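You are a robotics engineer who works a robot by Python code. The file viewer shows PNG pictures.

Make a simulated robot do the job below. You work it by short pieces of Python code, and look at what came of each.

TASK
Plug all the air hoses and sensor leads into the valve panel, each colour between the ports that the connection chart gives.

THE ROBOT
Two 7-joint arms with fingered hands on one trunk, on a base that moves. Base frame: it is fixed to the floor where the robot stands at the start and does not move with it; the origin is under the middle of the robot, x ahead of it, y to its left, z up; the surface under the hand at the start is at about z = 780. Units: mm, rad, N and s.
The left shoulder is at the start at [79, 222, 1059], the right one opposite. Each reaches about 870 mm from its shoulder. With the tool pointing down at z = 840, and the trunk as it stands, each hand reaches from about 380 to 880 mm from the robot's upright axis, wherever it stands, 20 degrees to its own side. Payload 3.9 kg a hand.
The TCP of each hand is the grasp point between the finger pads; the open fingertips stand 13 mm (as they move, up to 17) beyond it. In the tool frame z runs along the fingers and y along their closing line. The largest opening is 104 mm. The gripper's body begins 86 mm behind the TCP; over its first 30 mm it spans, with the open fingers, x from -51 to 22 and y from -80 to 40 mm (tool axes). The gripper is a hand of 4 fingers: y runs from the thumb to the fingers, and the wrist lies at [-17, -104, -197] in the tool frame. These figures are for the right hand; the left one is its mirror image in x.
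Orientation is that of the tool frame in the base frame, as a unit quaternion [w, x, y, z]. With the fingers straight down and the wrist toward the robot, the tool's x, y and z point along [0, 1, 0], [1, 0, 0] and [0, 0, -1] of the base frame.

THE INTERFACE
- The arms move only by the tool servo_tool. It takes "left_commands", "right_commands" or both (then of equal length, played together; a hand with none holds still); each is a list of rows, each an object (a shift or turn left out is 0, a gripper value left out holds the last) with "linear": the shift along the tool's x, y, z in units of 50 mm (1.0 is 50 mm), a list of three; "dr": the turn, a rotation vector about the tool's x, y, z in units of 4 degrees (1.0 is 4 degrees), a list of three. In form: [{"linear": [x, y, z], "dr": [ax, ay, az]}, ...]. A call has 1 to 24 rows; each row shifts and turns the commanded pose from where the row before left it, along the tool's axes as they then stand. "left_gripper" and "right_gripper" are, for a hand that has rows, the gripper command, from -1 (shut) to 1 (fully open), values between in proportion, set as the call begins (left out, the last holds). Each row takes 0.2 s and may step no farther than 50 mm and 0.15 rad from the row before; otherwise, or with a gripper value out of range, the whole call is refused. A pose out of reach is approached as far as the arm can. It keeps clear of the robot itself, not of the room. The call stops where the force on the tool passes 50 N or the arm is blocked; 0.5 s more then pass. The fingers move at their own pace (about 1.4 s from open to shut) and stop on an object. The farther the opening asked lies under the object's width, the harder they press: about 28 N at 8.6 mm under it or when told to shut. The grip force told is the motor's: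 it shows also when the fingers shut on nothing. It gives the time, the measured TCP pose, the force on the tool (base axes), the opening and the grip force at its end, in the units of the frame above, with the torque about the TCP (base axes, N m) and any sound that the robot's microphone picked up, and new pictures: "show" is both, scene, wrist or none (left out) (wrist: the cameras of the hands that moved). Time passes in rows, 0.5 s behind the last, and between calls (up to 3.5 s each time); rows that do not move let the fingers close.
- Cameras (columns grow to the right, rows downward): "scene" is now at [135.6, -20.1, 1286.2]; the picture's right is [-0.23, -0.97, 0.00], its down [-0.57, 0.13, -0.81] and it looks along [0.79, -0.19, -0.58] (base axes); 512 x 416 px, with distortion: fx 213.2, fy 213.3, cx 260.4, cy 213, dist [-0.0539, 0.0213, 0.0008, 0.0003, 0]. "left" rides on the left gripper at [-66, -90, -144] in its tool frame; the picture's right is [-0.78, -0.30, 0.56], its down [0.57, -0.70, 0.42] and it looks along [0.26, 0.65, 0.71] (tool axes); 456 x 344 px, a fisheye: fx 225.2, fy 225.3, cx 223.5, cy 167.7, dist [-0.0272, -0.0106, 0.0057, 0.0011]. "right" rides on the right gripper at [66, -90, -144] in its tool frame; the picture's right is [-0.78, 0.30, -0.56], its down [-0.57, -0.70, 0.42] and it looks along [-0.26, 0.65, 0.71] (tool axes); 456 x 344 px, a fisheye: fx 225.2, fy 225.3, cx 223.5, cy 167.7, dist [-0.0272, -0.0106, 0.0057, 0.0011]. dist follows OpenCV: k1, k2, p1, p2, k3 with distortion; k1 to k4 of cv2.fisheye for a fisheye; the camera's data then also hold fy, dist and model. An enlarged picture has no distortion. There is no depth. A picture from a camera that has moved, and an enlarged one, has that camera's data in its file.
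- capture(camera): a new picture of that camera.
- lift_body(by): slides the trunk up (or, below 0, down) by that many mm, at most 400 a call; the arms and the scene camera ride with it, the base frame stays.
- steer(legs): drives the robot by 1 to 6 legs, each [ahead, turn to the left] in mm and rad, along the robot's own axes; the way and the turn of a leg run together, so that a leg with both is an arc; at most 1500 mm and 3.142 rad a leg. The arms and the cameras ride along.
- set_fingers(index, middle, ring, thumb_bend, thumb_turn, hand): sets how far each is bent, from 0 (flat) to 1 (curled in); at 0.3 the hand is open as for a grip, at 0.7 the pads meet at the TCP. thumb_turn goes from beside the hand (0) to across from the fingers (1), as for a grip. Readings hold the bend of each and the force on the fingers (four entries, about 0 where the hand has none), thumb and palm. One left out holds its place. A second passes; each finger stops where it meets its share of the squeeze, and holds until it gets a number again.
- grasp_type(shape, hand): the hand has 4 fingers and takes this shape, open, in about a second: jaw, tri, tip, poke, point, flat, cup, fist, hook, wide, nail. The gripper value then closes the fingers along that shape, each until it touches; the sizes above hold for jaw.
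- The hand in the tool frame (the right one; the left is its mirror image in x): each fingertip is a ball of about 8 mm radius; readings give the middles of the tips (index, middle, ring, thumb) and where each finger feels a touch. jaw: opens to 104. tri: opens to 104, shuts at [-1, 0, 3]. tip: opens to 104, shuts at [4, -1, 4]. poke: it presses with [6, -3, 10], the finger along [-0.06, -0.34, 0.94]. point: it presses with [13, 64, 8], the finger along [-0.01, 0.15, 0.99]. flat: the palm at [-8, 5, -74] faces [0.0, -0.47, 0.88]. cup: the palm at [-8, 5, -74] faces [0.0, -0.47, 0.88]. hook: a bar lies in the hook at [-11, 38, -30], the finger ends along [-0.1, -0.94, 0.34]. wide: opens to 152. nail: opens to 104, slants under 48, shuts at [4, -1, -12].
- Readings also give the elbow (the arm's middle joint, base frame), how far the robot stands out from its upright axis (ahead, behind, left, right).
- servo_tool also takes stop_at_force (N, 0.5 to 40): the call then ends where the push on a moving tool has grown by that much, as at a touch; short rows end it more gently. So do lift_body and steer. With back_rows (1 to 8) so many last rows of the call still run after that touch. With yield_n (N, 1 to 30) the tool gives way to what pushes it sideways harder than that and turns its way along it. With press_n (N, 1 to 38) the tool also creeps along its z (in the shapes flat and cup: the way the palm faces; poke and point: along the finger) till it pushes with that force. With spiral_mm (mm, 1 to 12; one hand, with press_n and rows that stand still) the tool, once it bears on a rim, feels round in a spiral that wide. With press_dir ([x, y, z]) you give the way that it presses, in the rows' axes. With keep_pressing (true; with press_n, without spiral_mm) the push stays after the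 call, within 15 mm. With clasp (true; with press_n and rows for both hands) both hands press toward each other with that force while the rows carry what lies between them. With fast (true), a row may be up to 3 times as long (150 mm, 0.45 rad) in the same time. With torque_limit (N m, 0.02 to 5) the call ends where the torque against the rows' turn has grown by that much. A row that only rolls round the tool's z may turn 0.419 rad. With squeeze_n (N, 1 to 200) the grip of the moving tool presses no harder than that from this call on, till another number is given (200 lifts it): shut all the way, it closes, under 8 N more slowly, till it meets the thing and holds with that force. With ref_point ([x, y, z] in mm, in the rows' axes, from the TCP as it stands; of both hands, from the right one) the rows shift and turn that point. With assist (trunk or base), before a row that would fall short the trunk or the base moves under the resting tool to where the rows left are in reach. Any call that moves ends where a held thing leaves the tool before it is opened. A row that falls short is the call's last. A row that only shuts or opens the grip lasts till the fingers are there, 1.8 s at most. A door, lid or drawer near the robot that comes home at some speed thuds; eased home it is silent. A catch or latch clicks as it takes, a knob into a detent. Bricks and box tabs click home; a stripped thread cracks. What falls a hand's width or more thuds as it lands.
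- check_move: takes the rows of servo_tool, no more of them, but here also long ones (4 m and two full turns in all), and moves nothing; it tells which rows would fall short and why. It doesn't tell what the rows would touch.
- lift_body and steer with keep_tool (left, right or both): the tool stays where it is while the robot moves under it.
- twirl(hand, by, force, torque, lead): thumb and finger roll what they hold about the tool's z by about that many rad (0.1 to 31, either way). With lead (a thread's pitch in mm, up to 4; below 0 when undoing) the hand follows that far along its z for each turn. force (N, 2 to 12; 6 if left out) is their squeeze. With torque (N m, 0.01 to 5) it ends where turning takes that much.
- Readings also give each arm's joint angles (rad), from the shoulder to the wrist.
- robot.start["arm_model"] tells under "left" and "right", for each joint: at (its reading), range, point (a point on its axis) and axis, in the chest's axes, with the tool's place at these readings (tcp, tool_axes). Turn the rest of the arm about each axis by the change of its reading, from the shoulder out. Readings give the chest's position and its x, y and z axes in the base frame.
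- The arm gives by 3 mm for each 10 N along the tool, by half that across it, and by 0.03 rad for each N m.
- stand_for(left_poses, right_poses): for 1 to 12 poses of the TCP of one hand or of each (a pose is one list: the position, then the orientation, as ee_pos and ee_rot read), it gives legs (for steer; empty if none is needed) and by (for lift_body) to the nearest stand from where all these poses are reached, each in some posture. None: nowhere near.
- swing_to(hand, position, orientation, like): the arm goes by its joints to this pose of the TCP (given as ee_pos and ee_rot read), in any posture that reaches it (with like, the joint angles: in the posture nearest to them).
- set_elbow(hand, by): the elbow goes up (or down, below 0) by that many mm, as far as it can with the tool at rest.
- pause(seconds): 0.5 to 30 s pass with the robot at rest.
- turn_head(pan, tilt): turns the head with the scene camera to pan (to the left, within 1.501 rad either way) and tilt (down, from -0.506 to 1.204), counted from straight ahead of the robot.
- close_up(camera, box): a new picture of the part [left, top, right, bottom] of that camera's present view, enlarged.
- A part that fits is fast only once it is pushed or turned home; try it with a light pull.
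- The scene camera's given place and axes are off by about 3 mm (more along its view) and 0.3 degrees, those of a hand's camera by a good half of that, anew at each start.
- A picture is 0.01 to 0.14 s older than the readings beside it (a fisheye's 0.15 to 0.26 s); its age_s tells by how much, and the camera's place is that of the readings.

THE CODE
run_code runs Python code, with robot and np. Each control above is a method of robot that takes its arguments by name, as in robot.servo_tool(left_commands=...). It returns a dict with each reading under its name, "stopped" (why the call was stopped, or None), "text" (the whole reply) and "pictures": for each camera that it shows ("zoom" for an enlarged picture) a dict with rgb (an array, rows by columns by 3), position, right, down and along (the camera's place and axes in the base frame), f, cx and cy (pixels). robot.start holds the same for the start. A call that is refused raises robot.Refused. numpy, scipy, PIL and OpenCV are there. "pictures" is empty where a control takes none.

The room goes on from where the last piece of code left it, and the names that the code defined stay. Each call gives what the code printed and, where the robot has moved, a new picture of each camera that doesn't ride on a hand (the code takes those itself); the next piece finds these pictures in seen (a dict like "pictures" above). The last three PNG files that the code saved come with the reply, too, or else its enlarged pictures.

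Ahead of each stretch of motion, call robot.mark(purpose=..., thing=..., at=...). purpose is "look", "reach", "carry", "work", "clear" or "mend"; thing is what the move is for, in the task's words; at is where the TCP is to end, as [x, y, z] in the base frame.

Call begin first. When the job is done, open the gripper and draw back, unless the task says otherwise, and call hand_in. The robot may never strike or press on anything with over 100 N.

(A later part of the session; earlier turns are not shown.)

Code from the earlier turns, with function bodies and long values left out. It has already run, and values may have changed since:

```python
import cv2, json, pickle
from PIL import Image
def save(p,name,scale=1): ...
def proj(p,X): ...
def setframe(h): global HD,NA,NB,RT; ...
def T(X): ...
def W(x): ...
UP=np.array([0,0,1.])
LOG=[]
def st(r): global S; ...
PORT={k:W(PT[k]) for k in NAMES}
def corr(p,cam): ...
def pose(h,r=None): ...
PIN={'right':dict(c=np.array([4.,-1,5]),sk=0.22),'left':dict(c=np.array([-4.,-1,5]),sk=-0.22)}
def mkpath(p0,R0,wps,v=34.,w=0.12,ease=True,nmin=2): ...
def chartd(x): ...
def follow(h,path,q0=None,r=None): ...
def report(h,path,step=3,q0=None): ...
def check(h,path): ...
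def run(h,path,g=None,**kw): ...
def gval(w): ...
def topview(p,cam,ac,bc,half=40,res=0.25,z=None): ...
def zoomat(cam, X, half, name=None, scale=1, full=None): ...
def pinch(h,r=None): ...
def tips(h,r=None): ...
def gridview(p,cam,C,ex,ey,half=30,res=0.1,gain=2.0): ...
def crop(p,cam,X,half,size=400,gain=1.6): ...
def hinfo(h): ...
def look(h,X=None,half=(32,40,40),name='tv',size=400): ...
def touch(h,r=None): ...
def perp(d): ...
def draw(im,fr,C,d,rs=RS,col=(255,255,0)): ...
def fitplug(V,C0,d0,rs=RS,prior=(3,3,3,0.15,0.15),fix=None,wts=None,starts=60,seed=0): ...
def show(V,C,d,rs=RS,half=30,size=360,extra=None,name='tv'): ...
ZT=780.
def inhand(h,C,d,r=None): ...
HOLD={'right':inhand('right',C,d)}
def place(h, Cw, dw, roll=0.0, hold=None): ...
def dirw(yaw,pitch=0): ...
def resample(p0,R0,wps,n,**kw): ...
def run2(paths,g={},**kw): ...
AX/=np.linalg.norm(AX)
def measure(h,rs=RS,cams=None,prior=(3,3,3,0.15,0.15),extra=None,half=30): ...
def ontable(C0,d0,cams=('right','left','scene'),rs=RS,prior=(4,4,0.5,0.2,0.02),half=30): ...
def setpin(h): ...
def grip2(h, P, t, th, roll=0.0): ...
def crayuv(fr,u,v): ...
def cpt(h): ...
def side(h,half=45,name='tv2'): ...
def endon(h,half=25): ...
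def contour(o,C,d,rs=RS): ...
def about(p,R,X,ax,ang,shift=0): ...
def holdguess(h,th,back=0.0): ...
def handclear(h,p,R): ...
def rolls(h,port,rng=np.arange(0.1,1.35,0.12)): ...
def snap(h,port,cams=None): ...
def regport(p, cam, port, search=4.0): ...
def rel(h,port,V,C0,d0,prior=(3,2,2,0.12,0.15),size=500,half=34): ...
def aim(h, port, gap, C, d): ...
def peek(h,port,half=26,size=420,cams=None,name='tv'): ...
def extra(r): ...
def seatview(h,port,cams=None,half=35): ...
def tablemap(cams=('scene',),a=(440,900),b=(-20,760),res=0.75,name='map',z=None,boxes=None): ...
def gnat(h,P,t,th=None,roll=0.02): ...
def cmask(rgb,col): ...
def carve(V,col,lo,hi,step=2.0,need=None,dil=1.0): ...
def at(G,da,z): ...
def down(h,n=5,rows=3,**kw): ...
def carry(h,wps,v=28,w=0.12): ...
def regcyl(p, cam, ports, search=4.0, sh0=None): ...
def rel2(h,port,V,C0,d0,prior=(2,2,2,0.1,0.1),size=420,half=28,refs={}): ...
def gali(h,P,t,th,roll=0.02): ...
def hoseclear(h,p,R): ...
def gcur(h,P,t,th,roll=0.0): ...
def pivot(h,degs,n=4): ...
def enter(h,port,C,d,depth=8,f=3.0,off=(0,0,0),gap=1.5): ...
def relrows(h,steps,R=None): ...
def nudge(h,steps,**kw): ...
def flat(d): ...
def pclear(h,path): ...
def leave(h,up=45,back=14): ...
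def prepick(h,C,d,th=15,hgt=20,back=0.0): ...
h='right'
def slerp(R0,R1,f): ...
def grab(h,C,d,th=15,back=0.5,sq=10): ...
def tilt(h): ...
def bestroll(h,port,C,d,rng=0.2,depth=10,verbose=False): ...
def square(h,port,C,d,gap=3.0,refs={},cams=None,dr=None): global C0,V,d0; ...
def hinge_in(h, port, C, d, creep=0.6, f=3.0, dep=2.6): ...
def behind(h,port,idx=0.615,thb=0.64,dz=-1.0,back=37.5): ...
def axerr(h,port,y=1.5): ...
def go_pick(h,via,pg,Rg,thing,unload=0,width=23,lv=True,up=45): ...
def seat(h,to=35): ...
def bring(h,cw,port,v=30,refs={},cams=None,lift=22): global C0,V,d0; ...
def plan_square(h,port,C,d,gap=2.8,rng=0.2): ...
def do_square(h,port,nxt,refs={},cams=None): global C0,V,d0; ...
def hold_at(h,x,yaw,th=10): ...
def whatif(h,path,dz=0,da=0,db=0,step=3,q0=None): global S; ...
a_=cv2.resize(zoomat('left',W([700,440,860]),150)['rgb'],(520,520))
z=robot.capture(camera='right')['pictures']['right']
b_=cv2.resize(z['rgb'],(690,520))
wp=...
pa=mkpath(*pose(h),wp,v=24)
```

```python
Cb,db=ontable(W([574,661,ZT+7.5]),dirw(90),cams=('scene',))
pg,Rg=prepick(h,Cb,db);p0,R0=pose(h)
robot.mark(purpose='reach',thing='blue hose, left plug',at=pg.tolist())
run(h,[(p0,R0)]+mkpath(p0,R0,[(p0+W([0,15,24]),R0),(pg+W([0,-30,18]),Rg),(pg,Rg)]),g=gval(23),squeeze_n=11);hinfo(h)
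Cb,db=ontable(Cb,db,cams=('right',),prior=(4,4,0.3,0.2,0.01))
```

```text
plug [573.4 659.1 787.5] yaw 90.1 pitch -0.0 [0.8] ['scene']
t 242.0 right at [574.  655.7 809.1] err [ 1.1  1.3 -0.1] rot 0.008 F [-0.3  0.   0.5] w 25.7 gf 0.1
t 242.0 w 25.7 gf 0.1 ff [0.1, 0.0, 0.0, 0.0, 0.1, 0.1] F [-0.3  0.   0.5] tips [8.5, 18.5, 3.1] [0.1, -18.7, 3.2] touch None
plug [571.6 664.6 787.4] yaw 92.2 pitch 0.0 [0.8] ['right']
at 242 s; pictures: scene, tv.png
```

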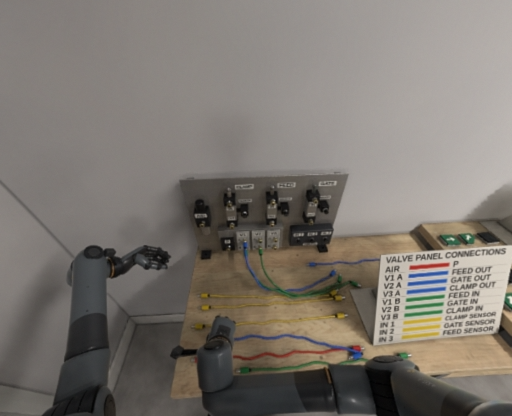

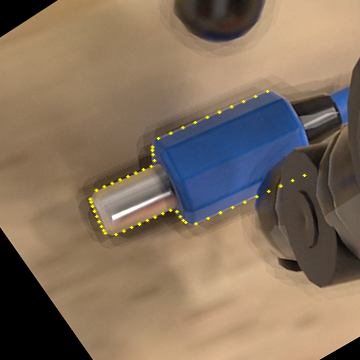

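```python
grab(h,Cb,db,sq=11,back=3.0)
a=35-tilt(h);pivot(h,list(np.linspace(0,a,5))+[a,a])
side(h,25)
```

```text
t 243.0 right at [571.7 655.  795.5] err [ 0.2 -1.8 -0.7] rot 0.005 F [-0.7 -0.3  0. ] w 25.7 gf 0.2
t 244.1 w 21.9 gf 0.0 ff [2.4, 0.1, 0.0, 0.0, 9.1, 0.0] F [-1.8 -0.2  6.7] tips [8.2, 12.6, 2.0] [0.5, -15.4, 1.7] touch [[6.0, 5.9, 1.5], None, None, [-4.8, -14.2, 9.2]]
 [584.9 660.9 791.4] [555.9 660.2 791.1] [array([577.9, 660.3, 791.6]), None, None, array([555.9, 656.8, 782.5])] [549.9 654.4 786.3]
t 245.3 w 16.3 gf 10.4 ff [8.5, 0.0, 0.0, 0.0, 14.2, 0.0] F [-0.4  0.4  6. ] tips [8.3, 11.0, 3.3] [-0.2, -13.7, 2.1] touch [[5.8, 6.1, 2.8], None, None, [-2.2, -11.5, 6.3]]
 [583.5 661.8 790.5] [557.5 659.3 790.8] [array([578.1, 660.4, 790.6]), None, None, array([559.2, 658. , 786.1])] [555.1 655.1 791.2]
t 247.2 right at [572.6 655.5 789.9] err [ 1.8 -0.  -0.5] rot 0.008 F [-0.1 -0.1  3.4] w 14.5 gf 10.7
t 247.2 w 14.5 gf 10.7 ff [8.9, 0.1, 0.0, 0.1, 9.0, 0.0] F [-0.1 -0.1  3.4] tips [8.3, 11.0, 3.3] [-0.2, -13.7, 2.1] touch [[5.6, 6.1, 3.4], None, None, [1.7, -8.2, 2.8]]
[585.3 661.8 789.9] [559.3 659.3 790.3] [array([579.9, 660.7, 789.1]), None, None, array([565.1, 660.1, 789.9])] [572.5 655.6 789.9] tilt 34.566407364125666
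Traceback (most recent call last):
  File "code147", line 3, in <module>
    side(h,25)
    ~~~~^^^^^^
  File "code42", line 11, in side
    ims=[crop(zoomat(o,Xp,half+10),o,Xp,half,520,2.0)[0],crop(zoomat(h,Xp,half+10),h,Xp,half,520,2.0)[0]]
         ~~~~^^^^^^^^^^^^^^^^^^^^^^^^^^^^^^^^^^^^^^^^
  File "code22", line 5, in crop
    pc=corr(p,cam);d=X-pc['position'];d/=np.linalg.norm(d)
  File "code13", line 40, in corr
    q=dict(p);R=camR(p);e=CAL[cam];Rn=R@Rot.from_rotvec(e[:3]).as_matrix()
TypeError: 'NoneType' object is not iterable
at 247 s; pictures: scene
```

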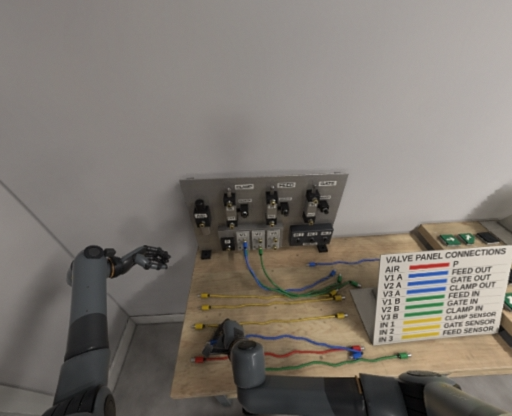

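```python
full=robot.capture(camera='left')['pictures']['left'];print({k:proj(corr(full,'left'),PORT[k])[0].round() for k in ['V2 A','V3 A','V3 B','P','CLAMP OUT','CLAMP IN','IN 1']})
z=zoomat('left',PORT['V2 A']-AX*15,60);save(z,'tv',1)
sg=1;HOLD[h]=(np.array([6.5*sg,-1.3,5.5]),np.array([0.935*sg,0,0.355]));PIN[h]['sk']=0.0
X=T(PORT['V2 A'])
cw=[((600,645,835),65,0.15),((715,545,895),25,0.7),((805,498,894),5,1.15),((X[0]-37,X[1],X[2]+1.5),0,1.28)]
p,R=pose(h);w=[place(h,W(x),dirw(y),r_) for x,y,r_ in cw];pa=mkpath(p,R,[(p+UP*22,R)]+w,v=30);print(len(pa),pclear(h,pa));f=report(h,pa,4);print(check(h,pa))
```

```text
{'V2 A': array([369., 183.]), 'V3 A': array([381., 185.]), 'V3 B': array([367., 196.]), 'P': array([318., 186.]), 'CLAMP OUT': array([379., 145.]), 'CLAMP IN': array([422., 102.]), 'IN 1': array([390., 192.])}
20 ((23.5, 'V2 B/0'), 19)
0 [573. 655. 806.] [ 0.32  0.41 -1.42  1.72 -0.29 -0.97  2.14] e0.0 {'chart': (208, 'fore'), 'table': 16, 'panel': 263, 'elb': array([ 363.,  229., 1037.])}
4 [609. 628. 846.] [ 0.38  0.28 -1.31  1.77 -0.12 -1.46  2.08] e0.0 {'chart': (202, 'fore'), 'table': 64, 'panel': 228, 'elb': array([ 382.,  265., 1036.])}
8 [661. 578. 882.] [ 0.33  0.28 -1.    1.84  0.11 -1.57  2.15] e0.0 {'chart': (205, 'fore'), 'table': 92, 'panel': 181, 'elb': array([ 376.,  262., 1034.])}
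12 [719. 532. 896.] [ 0.3   0.24 -0.69  1.79  0.34 -1.54  2.22] e0.0 {'chart': (207, 'fore'), 'table': 96, 'panel': 119, 'elb': array([ 374.,  265., 1032.])}
16 [785. 497. 894.] [ 0.31  0.19 -0.41  1.62  0.58 -1.37  2.23] e0.0 {'chart': (163, 'wrist'), 'table': 84, 'panel': 56, 'elb': array([ 380.,  274., 1034.])}
19 [837. 491. 892.] [ 0.4   0.14 -0.3   1.41  0.71 -1.24  2.21] e0.0 {'chart': (144, 'fore'), 'table': 77, 'panel': 17, 'elb': array([ 406.,  287., 1044.])}
min chart (144, 'fore') table 16 panel 17 maxerr 0.0
every row is in reach
at 247 s; pictures: scene, tv.png
```

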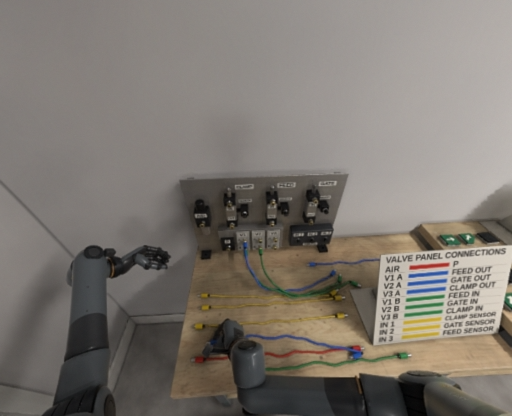

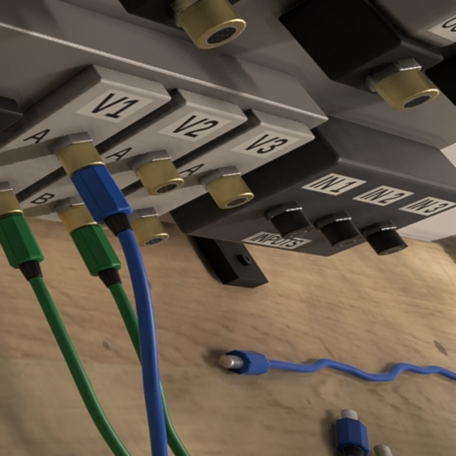

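```python
st(robot.set_fingers(hand=h,thumb_turn=0.935));hinfo(h)
C,d=bring(h,cw,'V2 A');nxt=plan_square(h,'V2 A',C,d)
```

```text
t 248.3 w 11.0 gf 10.8 ff [11.2, 0.1, 0.1, 0.0, 9.1, 0.1] F [0.2 0.5 2.1] tips [8.3, 11.0, 3.3] [7.4, -15.8, 2.7] touch [[7.3, 7.1, 4.9], None, None, [6.8, -9.6, 2.9]]
t 252.5 right at [835.1 490.7 892.4] err [-1.6  0.   0.6] rot 0.003 F [-0.2  0.9 -0.3] w 11.1 gf 8.4
t 252.5 w 11.1 gf 8.4 ff [8.3, 0.1, 0.1, 0.0, 8.1, 0.1] F [-0.2  0.9 -0.3] tips [8.3, 11.0, 3.3] [4.4, -15.0, 2.8] touch [[8.0, 6.9, 3.2], None, None, [5.7, -8.8, 2.8]]
right cyl [ 3.1 -0.9 -0.1] 0.76 ring [ 2.8 -0.3  0.4] 0.41 True
left cyl [-0.4  0.1 -0.7] 0.89 ring [-0.7 -0.  -0.6] 0.60 True
axis [0.994 0.057 0.096] hold [5.1 0.3 7.3] [ 0.92  -0.106  0.378] [0.8 0.8] tip-port [-14.5   3.1   2.4]
roll -0.0 (18.2, 'V2 B/4') cam [ 862.   358.6 1030.1]
at 253 s; pictures: scene, tv.png
```

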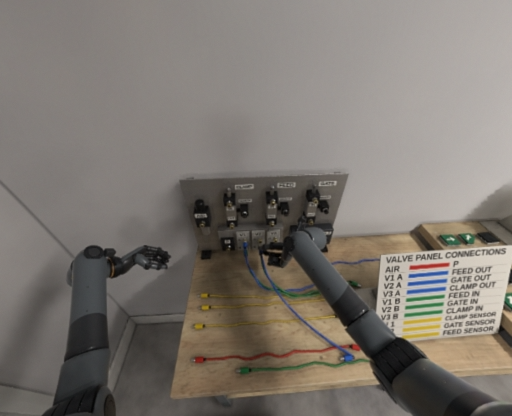

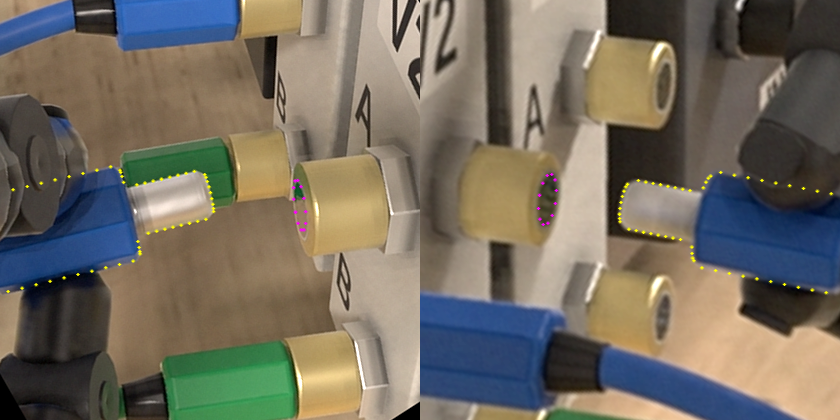

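```python
C,d=do_square(h,'V2 A',nxt)
```

```text
t 256.6 right at [846.3 489.8 892.3] err [-0.2  0.2 -0.9] rot 0.003 F [ 0.6 -0.2 -0.3] w 0.1 gf 0.1
t 256.6 w 0.1 gf 0.1 ff [0.0, 0.1, 0.1, 0.0, 0.0, 0.0] F [ 0.6 -0.2 -0.3] tips [6.5, 4.1, 0.0] [9.0, -9.7, 1.2] touch None
right cyl [ 2.7 -1.5 -1.1] 0.67 ring [-3.9  3.8  3.2] 0.60 False
left cyl [-0.6  0.1 -0.7] 0.89 ring [-1.  -0.1 -0.7] 0.55 True
axis [0.981 0.07  0.178] hold [ 2.4 -3.2  8.7] [ 0.875 -0.296  0.384] [0.3 0.3] tip-port [-5.   5.3  6.5]
at 257 s; pictures: scene, tv.png
```

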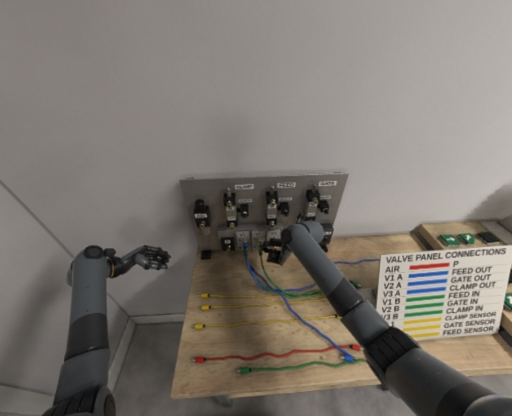

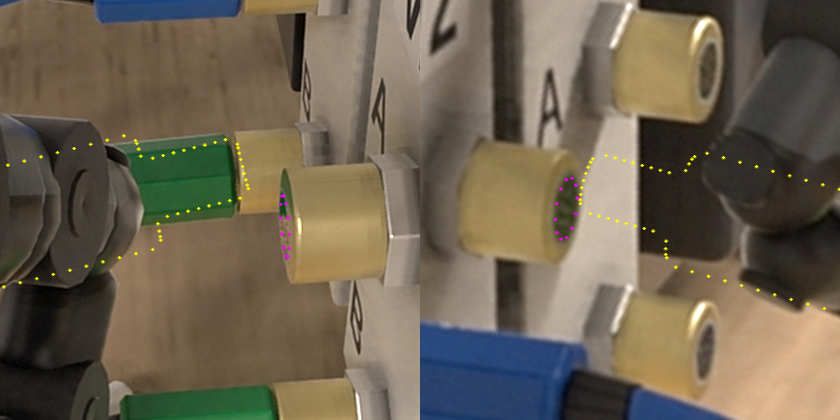

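```python
tablemap(['scene'],(480,920),(160,700),0.6)
z=zoomat('left',W([800,480,800]),110);z2=robot.capture(camera='right')['pictures']['right']
a_=cv2.resize(z['rgb'],(520,520));b_=cv2.resize(z2['rgb'],(690,520));Image.fromarray(np.hstack([a_,b_])).save('tv.png')
```

```text
at 257 s; pictures: map.png, tv.png
```

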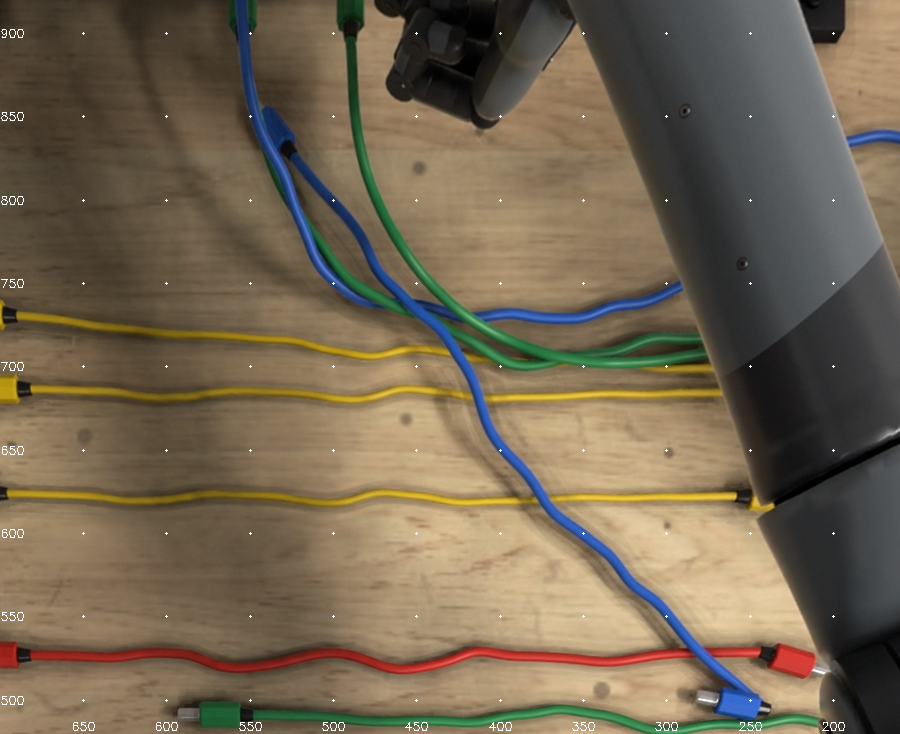

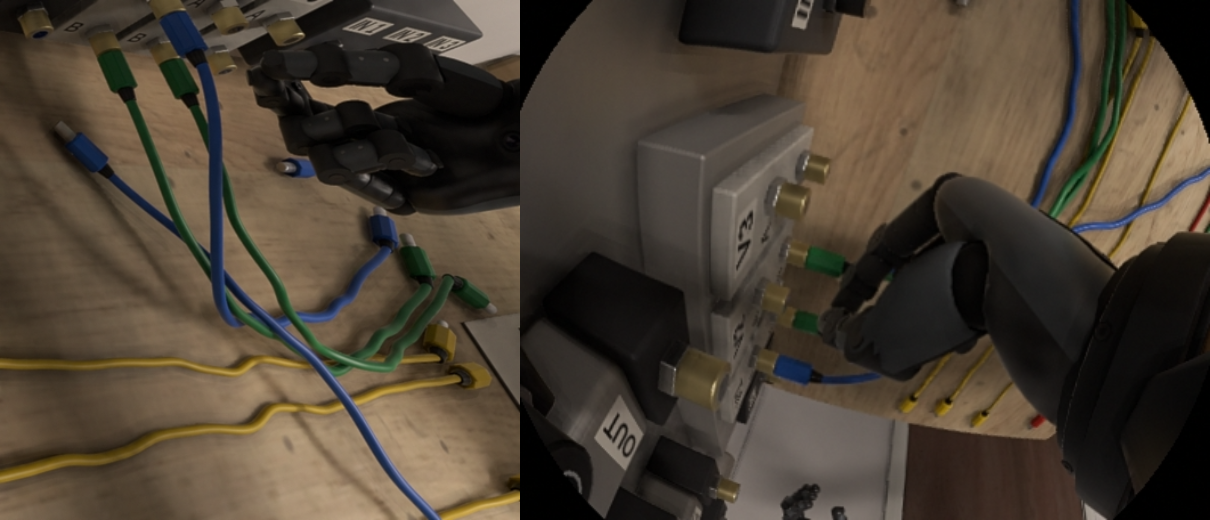

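```python
zl=zoomat('left',W([700,430,795]),100);zs=zoomat('scene',W([700,430,795]),120);zr=zoomat('right',W([700,430,795]),90)
pts=carve({'scene':zs,'left':zl},'blue',(650,380,784),(725,460,815),step=1.0,dil=0.4)
for a_ in range(655,725,10):
    m=pts[np.abs(pts[:,0]-a_)<1.1];print(a_,m.mean(0),m.std(0),len(m))
for L in LOG:
    if L.get('right_shape')=='nail': print(L['time'],L['right_grip_width'],L['right_bend'],L['right_fingertips'],L.get('right_touch'),T(L['right_ee_pos']))
```

```text
655 [655.  406.8 796.2] [0.8 2.8 2.1] 103
665 [665.  411.9 798.1] [0.8 2.2 1.9] 91
675 [675.  415.6 799.5] [0.8 2.  1.9] 85
685 [685.  419.4 800.4] [0.8 2.3 1.8] 88
695 [695.  424.9 800.7] [0.8 3.  2.2] 107
705 [705.  432.  801.6] [0.8 3.  2.2] 109
715 [715.  439.8 800.5] [0.8 4.3 3. ] 166
43.3 92.3 [0.32, 0.93, 0.95, 0.36, 0.98] [[12.3, 57.4, 3.2], [-10.4, -3.5, -46.2], [-30.3, -7.2, -55.0], [0.6, -56.6, 1.9]] None [785.  602.1 881.3]
45.4 24.5 [0.72, 0.94, 0.95, 0.5, 1.0] [[8.7, 17.5, -11.4], [-10.7, -3.5, -47.0], [-30.3, -7.2, -55.0], [0.8, -21.1, -13.1]] None [769.8 632.4 824. ]
46.9 25.7 [0.71, 0.93, 0.95, 0.5, 1.0] [[9.4, 19.7, -12.7], [-10.8, -4.3, -46.4], [-30.4, -7.1, -54.4], [0.8, -21.1, -13.1]] [[8.3, 35.7, -7.9], None, None, None] [771.9 630.4 784.2]
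47.9 25.3 [0.71, 0.93, 0.95, 0.5, 1.0] [[8.6, 20.3, -10.8], [-10.8, -4.3, -46.4], [-30.4, -7.1, -54.4], [0.7, -21.7, -13.6]] [[8.7, 35.1, -8.0], None, None, None] [771.8 630.5 784.3]
49.0 26.4 [0.71, 0.93, 0.95, 0.5, 1.0] [[9.0, 19.8, -12.7], [-10.8, -4.3, -46.4], [-30.4, -7.1, -54.4], [0.7, -21.7, -13.6]] [[8.2, 27.6, -6.8], None, None, None] [785.7 632.  783.9]
50.3 21.0 [0.72, 0.93, 0.95, 0.5, 1.0] [[8.9, 16.5, -11.8], [-10.8, -4.3, -46.4], [-30.4, -7.1, -54.4], [-0.5, -20.0, -13.2]] [[7.5, 25.1, -7.1], None, None, None] [781.3 630.6 786.4]
51.6 20.8 [0.72, 0.93, 0.95, 0.5, 1.0] [[8.8, 17.0, -11.5], [-10.8, -4.3, -46.4], [-30.4, -7.1, -54.4], [0.5, -18.0, -13.2]] None [777.5 629.7 825.8]
at 257 s; pictures: 799_zoom.png, 801_zoom.png, 803_zoom.png
```

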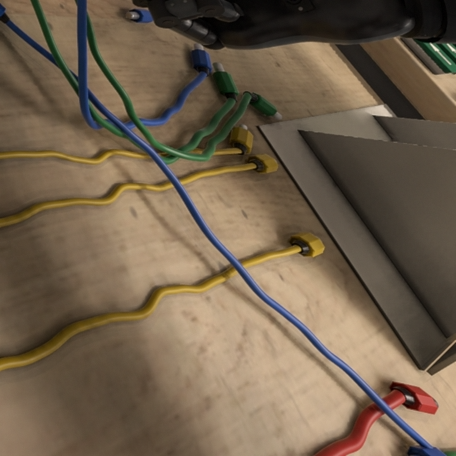

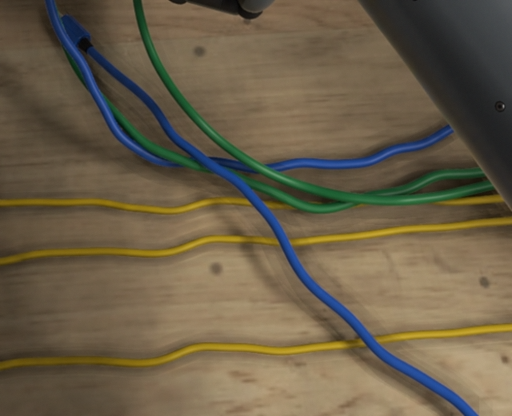

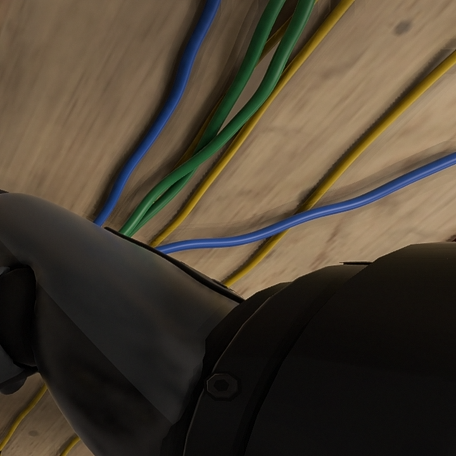

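```python
Hp=np.array([680,417.5,800.5])
pg,Rg=gnat(h,W(Hp)+UP*18,dirw(24),np.radians(10))
p0,R0=pose(h)
via=[(p0+W([-45,-12,12]),R0),(W([740,440,890]),slerp(R0,Rg,0.55)),(pg+UP*25+NA*5,Rg)]
pa=mkpath(p0,R0,via+[(pg,Rg),(pg-UP*17.5,Rg)]);f=report(h,pa,0);ok=check(h,pa);print(ok)
wp=[hold_at(h,(650,399,822),30),hold_at(h,(610,370,865),34),hold_at(h,(598,372,940),42,13),hold_at(h,(583,410,970),62,15),hold_at(h,(574,485,966),90,12),hold_at(h,(574,490,915),91),hold_at(h,(574,470,850),90),hold_at(h,(574,452,797),90)]
pb=mkpath(*pa[-1],wp,v=24);print(len(pb));report(h,pb,0,f[-1][0])
if 'every row' in ok:
    robot.mark(purpose='mend',thing='dropped blue hose: pinch it to draw its plug out',at=(pg-UP*18).tolist())
    run(h,pa,g=gval(20),squeeze_n=12);hinfo(h);print(tips(h)[[0,3]])
    side(h,35)
```

```text
16 [676. 416. 803.] [ 0.44  0.39 -1.14  1.57  0.09 -1.85  2.58] e0.0 {'chart': (181, 'fore'), 'table': 29, 'panel': 158, 'elb': array([ 404.,  236., 1051.])}
min chart (126, 'wrist') table 29 panel 20 maxerr 0.0
every row is in reach
25
24 [574. 447. 799.] [ 0.37  0.86 -1.49  2.03 -0.24 -1.24  2.02] e0.0 {'chart': (209, 'hand'), 'table': 25, 'panel': 263, 'elb': array([ 362.,  117., 1104.])}
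min chart (146, 'hand') table 25 panel 171 maxerr 0.0
t 260.3 right at [678.4 417.1 804.3] err [2.7 1.2 1.2] rot 0.007 F [0.1 0.2 0.6] w 20.8 gf 0.0
t 260.3 w 20.8 gf 0.0 ff [0.0, 0.0, 0.0, 0.0, 0.0, 0.0] F [0.1 0.2 0.6] tips [7.9, 16.1, 4.0] [0.3, -18.8, 2.9] touch None
[[689.1 402.5 801.3]
 [676.4 435.9 801.9]]
at 260 s; pictures: scene, tv2.png
```

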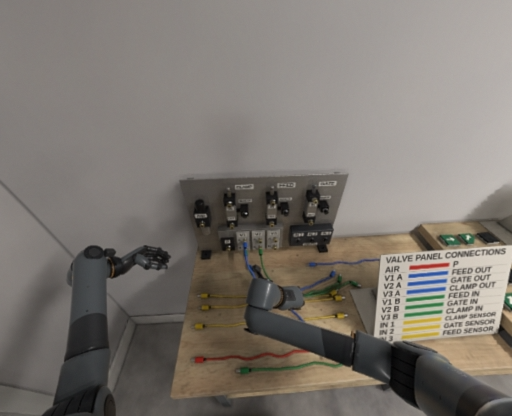

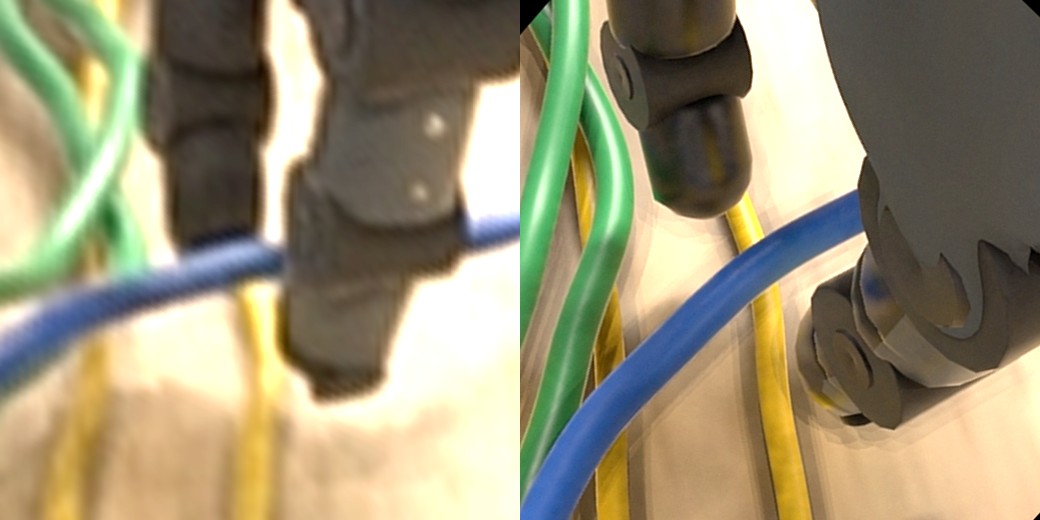

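```python
nudge(h,[(0,0,-0.7),(0,0,0),(0,0,0),(0,0,0)],right_gripper=-1,squeeze_n=12)
robot.mark(purpose='mend',thing='lay the blue hose in its free row',at=wp[-1][0].tolist())
run(h,mkpath(*pose(h),wp,v=24));hinfo(h)
tablemap(['scene'],(440,800),(160,760),0.6)
```

```text
moved [ 0.   0.4 -1.5] cpt [723.9 447.5 872. ] ['left_mean force: [0.07, 0.17, -0.04]', 'right_mean force: [-0.03, -0.26, 0.01]']
t 262.5 w 0.0 gf 11.7 ff [0.0, 0.1, 0.0, 0.0, 0.0, 0.0] F [-0.2 -0.3  0.3] tips [7.7, 4.5, 3.6] [0.5, -8.4, 4.2] touch None
t 268.4 right at [571.3 445.7 799.5] err [-2.3 -1.8  0.4] rot 0.006 F [ 0.9  0.8 -1. ] w 0.0 gf 12.3
t 268.4 w 0.0 gf 12.3 ff [0.1, 0.0, 0.0, 0.0, 0.0, 0.0] F [ 0.9  0.8 -1. ] tips [7.7, 4.5, 3.6] [0.9, -7.9, 4.0] touch None
at 268 s; pictures: scene, map.png
```

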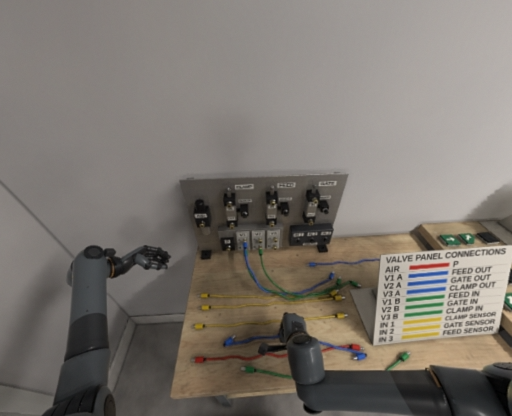

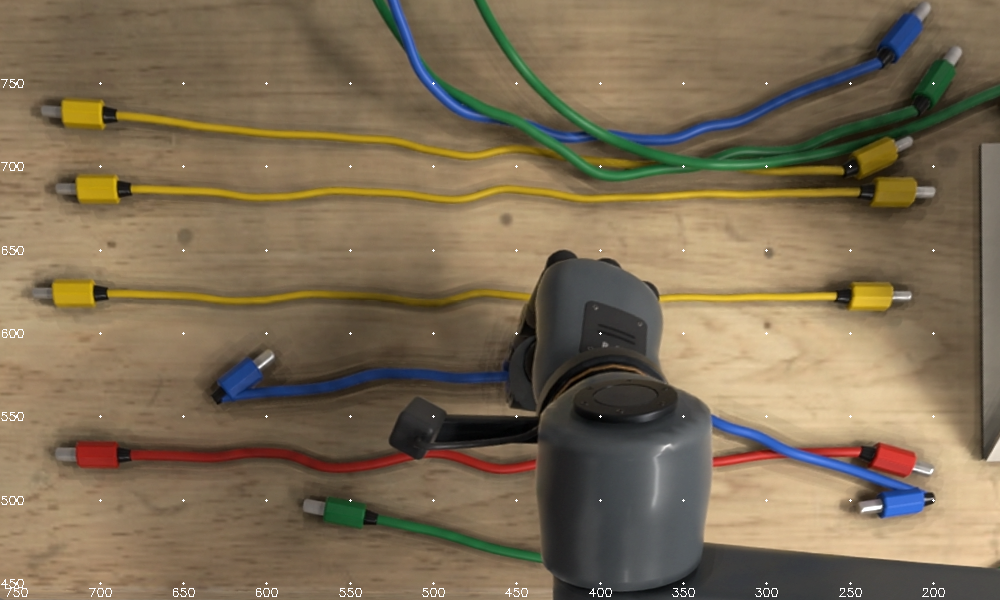

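```python
z=robot.close_up(camera='scene',box=[220,300,440,416])['pictures']['zoom'];save(z,'tv',2)
```

```text
at 268 s; pictures: tv.png
```

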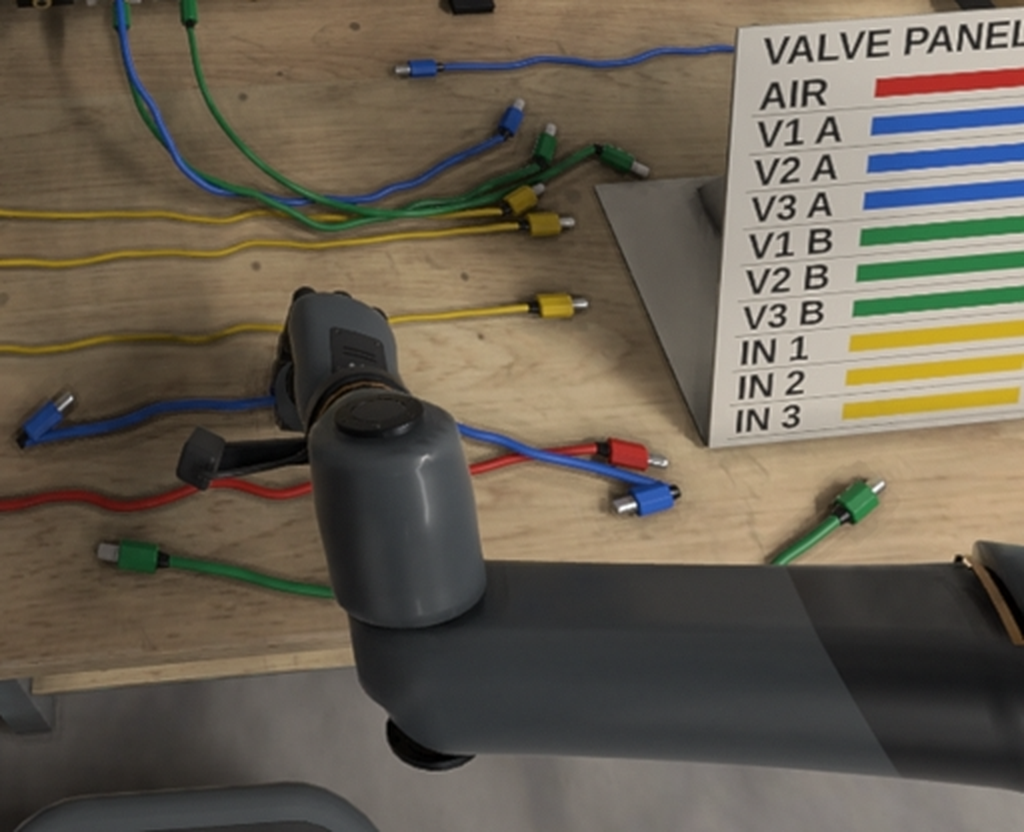

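```python
wp=[hold_at(h,(574,500,870),90),hold_at(h,(574,550,955),90),hold_at(h,(574,533,915),90),hold_at(h,(574,490,850),90),hold_at(h,(574,462,812),90),hold_at(h,(574,440,798),90)]
pa=mkpath(*pose(h),wp,v=26);ok=check(h,pa);print(ok)
if 'every row' in ok:
    robot.mark(purpose='mend',thing='lay the blue hose with its plug trailing straight',at=wp[-1][0].tolist())
    run(h,pa);hinfo(h)
    tablemap(['scene'],(420,800),(60,760),0.7)
```

```text
every row is in reach
t 272.3 right at [574.1 437.8 799.4] err [ 0.5  2.4 -0.7] rot 0.006 F [-0.2  0.1 -0.9] w 0.0 gf 11.7
t 272.3 w 0.0 gf 11.7 ff [0.0, 0.1, 0.1, 0.0, 0.1, 0.0] F [-0.2  0.1 -0.9] tips [7.7, 4.5, 3.6] [0.9, -7.9, 4.0] touch None
at 272 s; pictures: scene, map.png
```

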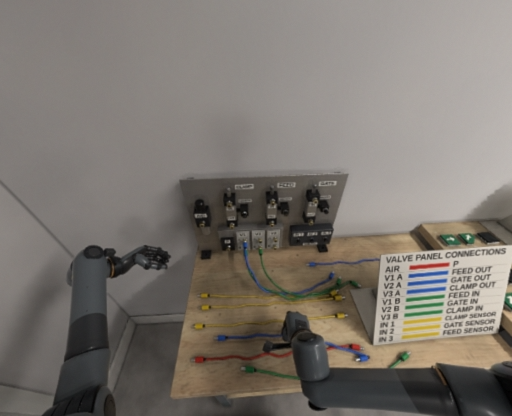

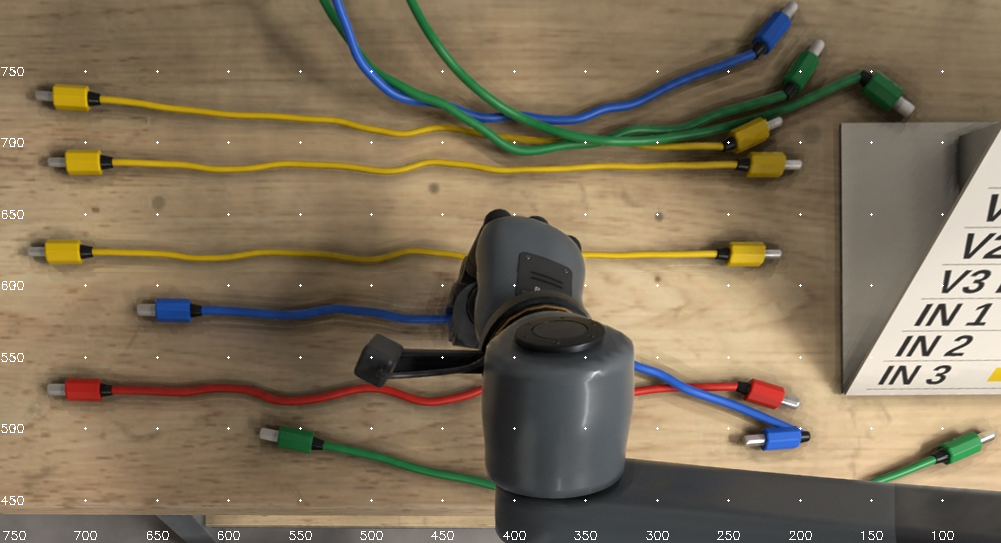

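```python
Cb,db=ontable(W([583,638,ZT+7.5]),dirw(90),cams=('scene',))
NAIL={'right':dict(c=np.array([4.3,-0.3,-12.3]),v=np.array([8.5,26,1.5])/np.linalg.norm([8.5,26,1.5]))}
NAIL['left']=dict(c=NAIL['right']['c']*[-1,1,1],v=NAIL['right']['v']*[-1,1,1])
def npick(h,C,d,th=12,hgt=20,back=0.0,roll=0.0):
    d=flat(d);P=np.array(C,float)-d*back;P[2]=ZT+7.5+hgt;PIN[h].update(NAIL[h])
    return grip2(h,P,d,np.radians(th),roll*(1 if h=='right' else -1))
pg,Rg=npick(h,Cb,db,hgt=22);p0,R0=pose(h)
robot.mark(purpose='reach',thing='blue hose, left plug',at=pg.tolist())
run(h,[(p0,R0)]+mkpath(p0,R0,[(p0+W([0,15,24]),R0),(W([578,540,832]),slerp(R0,Rg,0.6))],ease=False),g=gval(24))
st(robot.grasp_type(shape='nail',hand=h))
run(h,mkpath(*pose(h),[(pg+W([0,-25,18]),Rg),(pg,Rg)],v=18),g=gval(24),squeeze_n=8);hinfo(h)
Cb,db=ontable(Cb,db,cams=('right',),prior=(4,4,0.3,0.2,0.01),half=45);print(tips(h))
```

```text
plug [582.3 638.4 787.5] yaw 89.0 pitch -0.1 [0.8] ['scene']
t 274.5 right at [579.1 540.4 832.1] err [1.1 0.4 0.1] rot 0.005 F [1.1 0.  0.4] w 25.9 gf 0.0
t 277.4 right at [581.5 634.7 795.7] err [-0.4 -1.9 -0.9] rot 0.003 F [ 0.7 -0.3  0.5] w 26.6 gf 2.7
t 277.4 w 26.6 gf 2.7 ff [0.1, 0.0, 0.0, 0.1, 0.0, 0.0] F [ 0.7 -0.3  0.5] tips [9.4, 17.6, -12.0] [0.8, -22.3, -12.9] touch None
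plug [583.2 638.3 787.5] yaw 92.8 pitch -0.0 [0.8] ['right']
[[600.5 635.3 809.1]
 [572.6 617.2 838.8]
 [561.6 599.1 843.7]
 [560.  640.5 808.7]]
at 277 s; pictures: scene, tv.png
```

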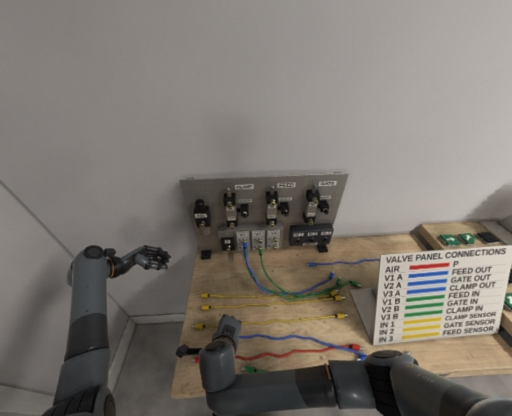

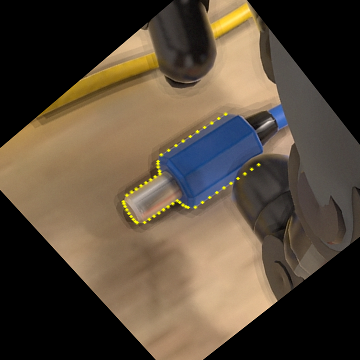

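```python
p1,R1=npick(h,Cb,db,hgt=7,back=1.0)
run(h,mkpath(*pose(h),[(p1,R1)],v=10,w=0.06))
down(h,n=3)
down(h,n=3,rows=4,right_gripper=-1,squeeze_n=8)
HOLD[h]=inhand(h,Cb,db);Cc,dc=ontable(Cb,db,cams=('right','scene'),prior=(3,3,2,0.2,0.1),half=35)
```

```text
t 278.3 right at [582.5 635.6 782.7] err [-0.5  0.   1.1] rot 0.005 F [-0.3  0.2 -0.7] w 23.5 gf 0.1
t 279.1 w 23.5 gf 0.1 ff [0.0, 0.0, 0.0, 0.0, 0.0, 0.1] F [ 0.4 -0.3 -0.5] tips [9.1, 18.5, -12.4] [1.4, -20.7, -13.3] touch None
 [601.5 637.2 793.6] [561.7 640.4 793.3] [] [574.  644.8 768. ]
t 281.7 w 10.5 gf 8.1 ff [7.3, 0.0, 0.2, 0.0, 6.8, 0.0] F [0.6 0.5 3.3] tips [8.1, 9.8, -11.8] [-0.7, -14.9, -13.7] touch [[5.6, 4.6, -11.1], None, None, [1.5, -9.2, -11.9]]
 [593.4 637.7 790.8] [567.2 635.7 791.1] [array([587.8, 636.9, 789.6]), None, None, array([573.4, 636.6, 789.8])] [578.5 630.7 779.1]
plug [581.7 638.1 785. ] yaw 91.7 pitch -1.0 [0.8 0.2] ['right', 'scene']
at 282 s; pictures: scene, tv.png
```

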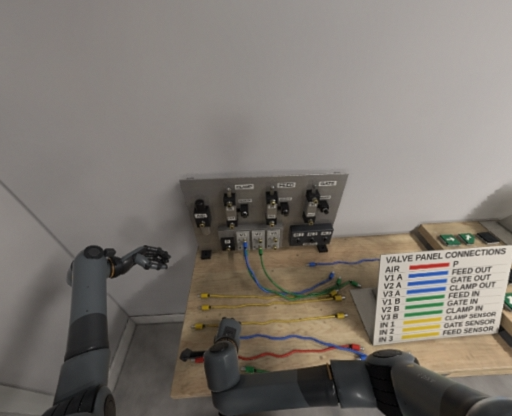

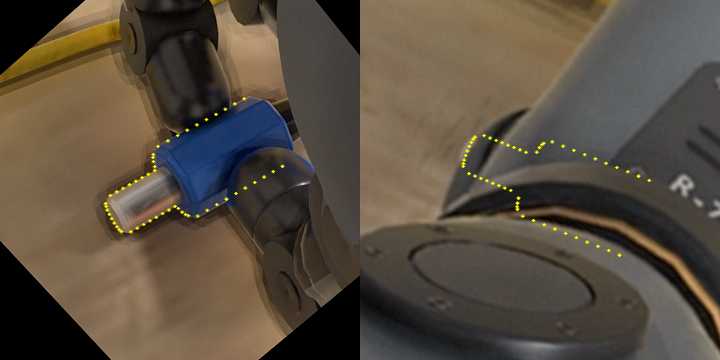

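```python
down(h,n=4,rows=6,right_gripper=gval(21))
down(h,n=4,rows=5,right_gripper=-1,squeeze_n=7)
Xp=pinch(h);Image.fromarray(crop(zoomat(h,Xp,50),h,Xp,40,700,2.0)[0]).save('tv.png')
```

```text
t 283.8 w 22.1 gf 0.1 ff [0.0, 0.0, 0.0, 0.0, 5.8, 0.0] F [-0.7 -1.6  5.8] tips [8.5, 17.3, -12.0] [0.0, -19.3, -14.0] touch [None, None, None, [-3.1, -16.2, -6.5]]
 [601.2 636.7 787.5] [563.6 638.2 788.1] [None, None, None, array([566. , 635.9, 780.1])] [566.9 633.1 771.5]
t 285.9 w 10.8 gf 7.2 ff [6.7, 0.0, 0.1, 0.0, 9.1, 0.0] F [-0.8  0.1  5.4] tips [8.2, 9.8, -12.1] [0.9, -15.0, -14.3] touch [[6.4, 5.4, -10.9], None, None, [-0.5, -10.2, -11.7]]
 [593.6 638.7 787.1] [567.7 638.1 788. ] [array([589. , 638.4, 785.6]), None, None, array([572.1, 636. , 785.2])] [580.  634.6 773.4]
at 286 s; pictures: scene, tv.png
```

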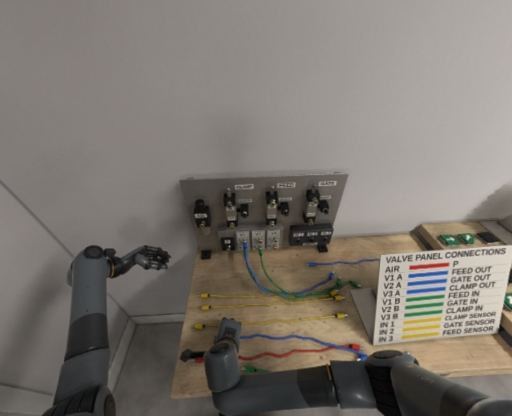

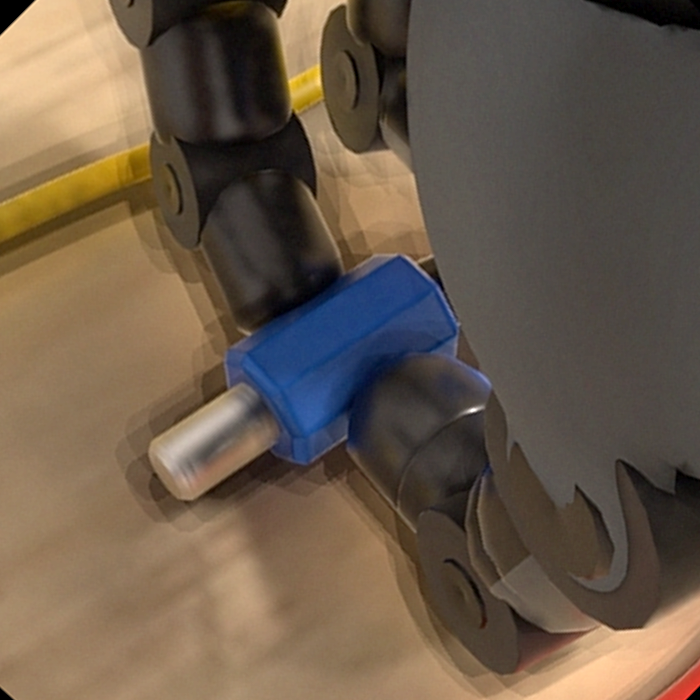

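```python
def pivot(h,degs,n=4,**kw):
    p0,R0=pose(h);Xp=pinch(h);ft=tips(h);ax=W(ft[0]-ft[3])*(1 if h=='right' else -1);ax[2]=0;ax/=np.linalg.norm(ax)
    pa=[about(p0,R0,Xp,ax,np.radians(a)) for a in degs]
    r=run(h,pa,press_n=n,press_dir=(pa[len(pa)//2][1].T@-UP).tolist(),**kw);hinfo(h);print(tips(h)[0],tips(h)[3],touch(h),cpt(h),'tilt',np.degrees(np.arccos(-pose(h)[1][2,2])))
print(tilt(h));a=20-tilt(h)
pivot(h,[a/3,2*a/3,a,a],squeeze_n=18)
Xp=pinch(h);Image.fromarray(crop(zoomat(h,Xp,50),h,Xp,40,700,2.0)[0]).save('tv.png')
```

```text
11.537437661151374
t 286.9 right at [581.9 638.5 775.2] err [-0.6  0.5  1.7] rot 0.004 F [-2.3  1.1  3.3] w 9.4 gf 18.0
t 286.9 w 9.4 gf 18.0 ff [14.8, 0.0, 0.0, 0.0, 18.4, 0.0] F [-2.3  1.1  3.3] tips [8.1, 8.8, -12.8] [-0.8, -13.1, -15.7] touch [[5.7, 5.5, -13.5], None, None, [-0.1, -9.2, -12.6]]
[592.  639.2 789.5] [568.4 635.9 790.3] [array([588.1, 637.6, 789.5]), None, None, array([572.5, 636.6, 787.5])] [576.4 632.  773.5] tilt 19.896427622801315
at 287 s; pictures: scene, tv.png
```

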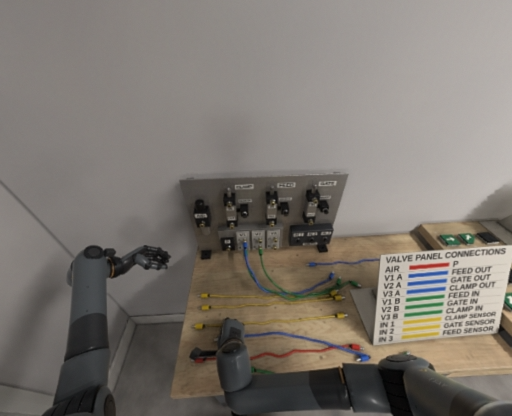

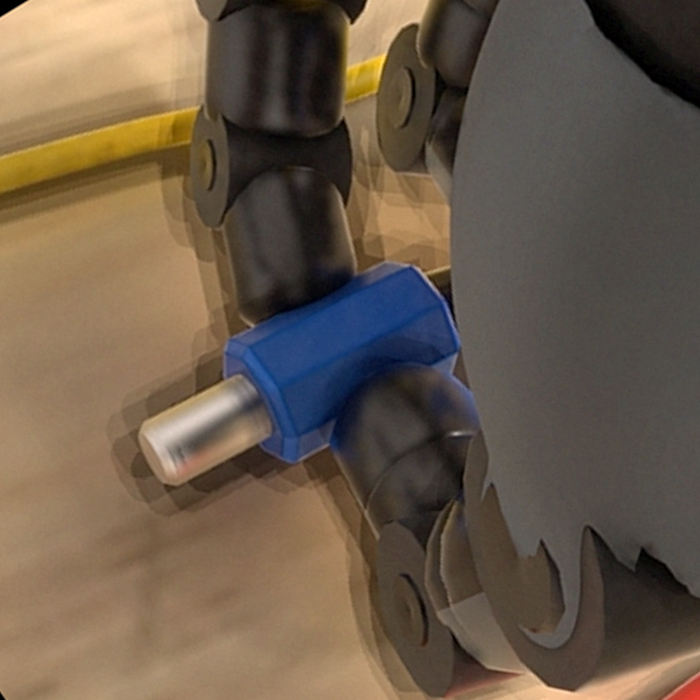

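```python
a=28-tilt(h)
pivot(h,[a/3,2*a/3,a,a])
Xp=pinch(h);Image.fromarray(crop(zoomat(h,Xp,50),h,Xp,40,700,2.0)[0]).save('tv2.png')
Cc,dc=ontable(Cb+UP*1.5,db,cams=('right',),prior=(3,1.5,1.5,0.15,0.15),half=35);print(inhand(h,Cc,dc))
```

```text
t 288.1 right at [581.9 638.3 776.3] err [ 0.3 -2.2  0.9] rot 0.007 F [-1.9 -2.6  6.2] w 8.5 gf 18.5
t 288.1 w 8.5 gf 18.5 ff [14.8, 0.0, 0.0, 0.1, 15.1, 0.1] F [-1.9 -2.6  6.2] tips [8.0, 9.0, -12.0] [-0.9, -13.2, -14.4] touch [[5.8, 5.2, -12.7], None, None, [2.1, -9.4, -13.4]]
[592.4 637.4 789.6] [568.6 634.3 790. ] [array([588.2, 636.1, 789.6]), None, None, array([573.1, 636.3, 790.1])] [584.2 607.1 764. ] tilt 27.3953851684663
plug [581.1 636.8 787.9] yaw 97.0 pitch 10.5 [0.7] ['right']
(array([  3.7,  -1.6, -11. ]), array([ 0.9, -0.4,  0.3]))
at 288 s; pictures: scene, tv2.png, tv.png
```

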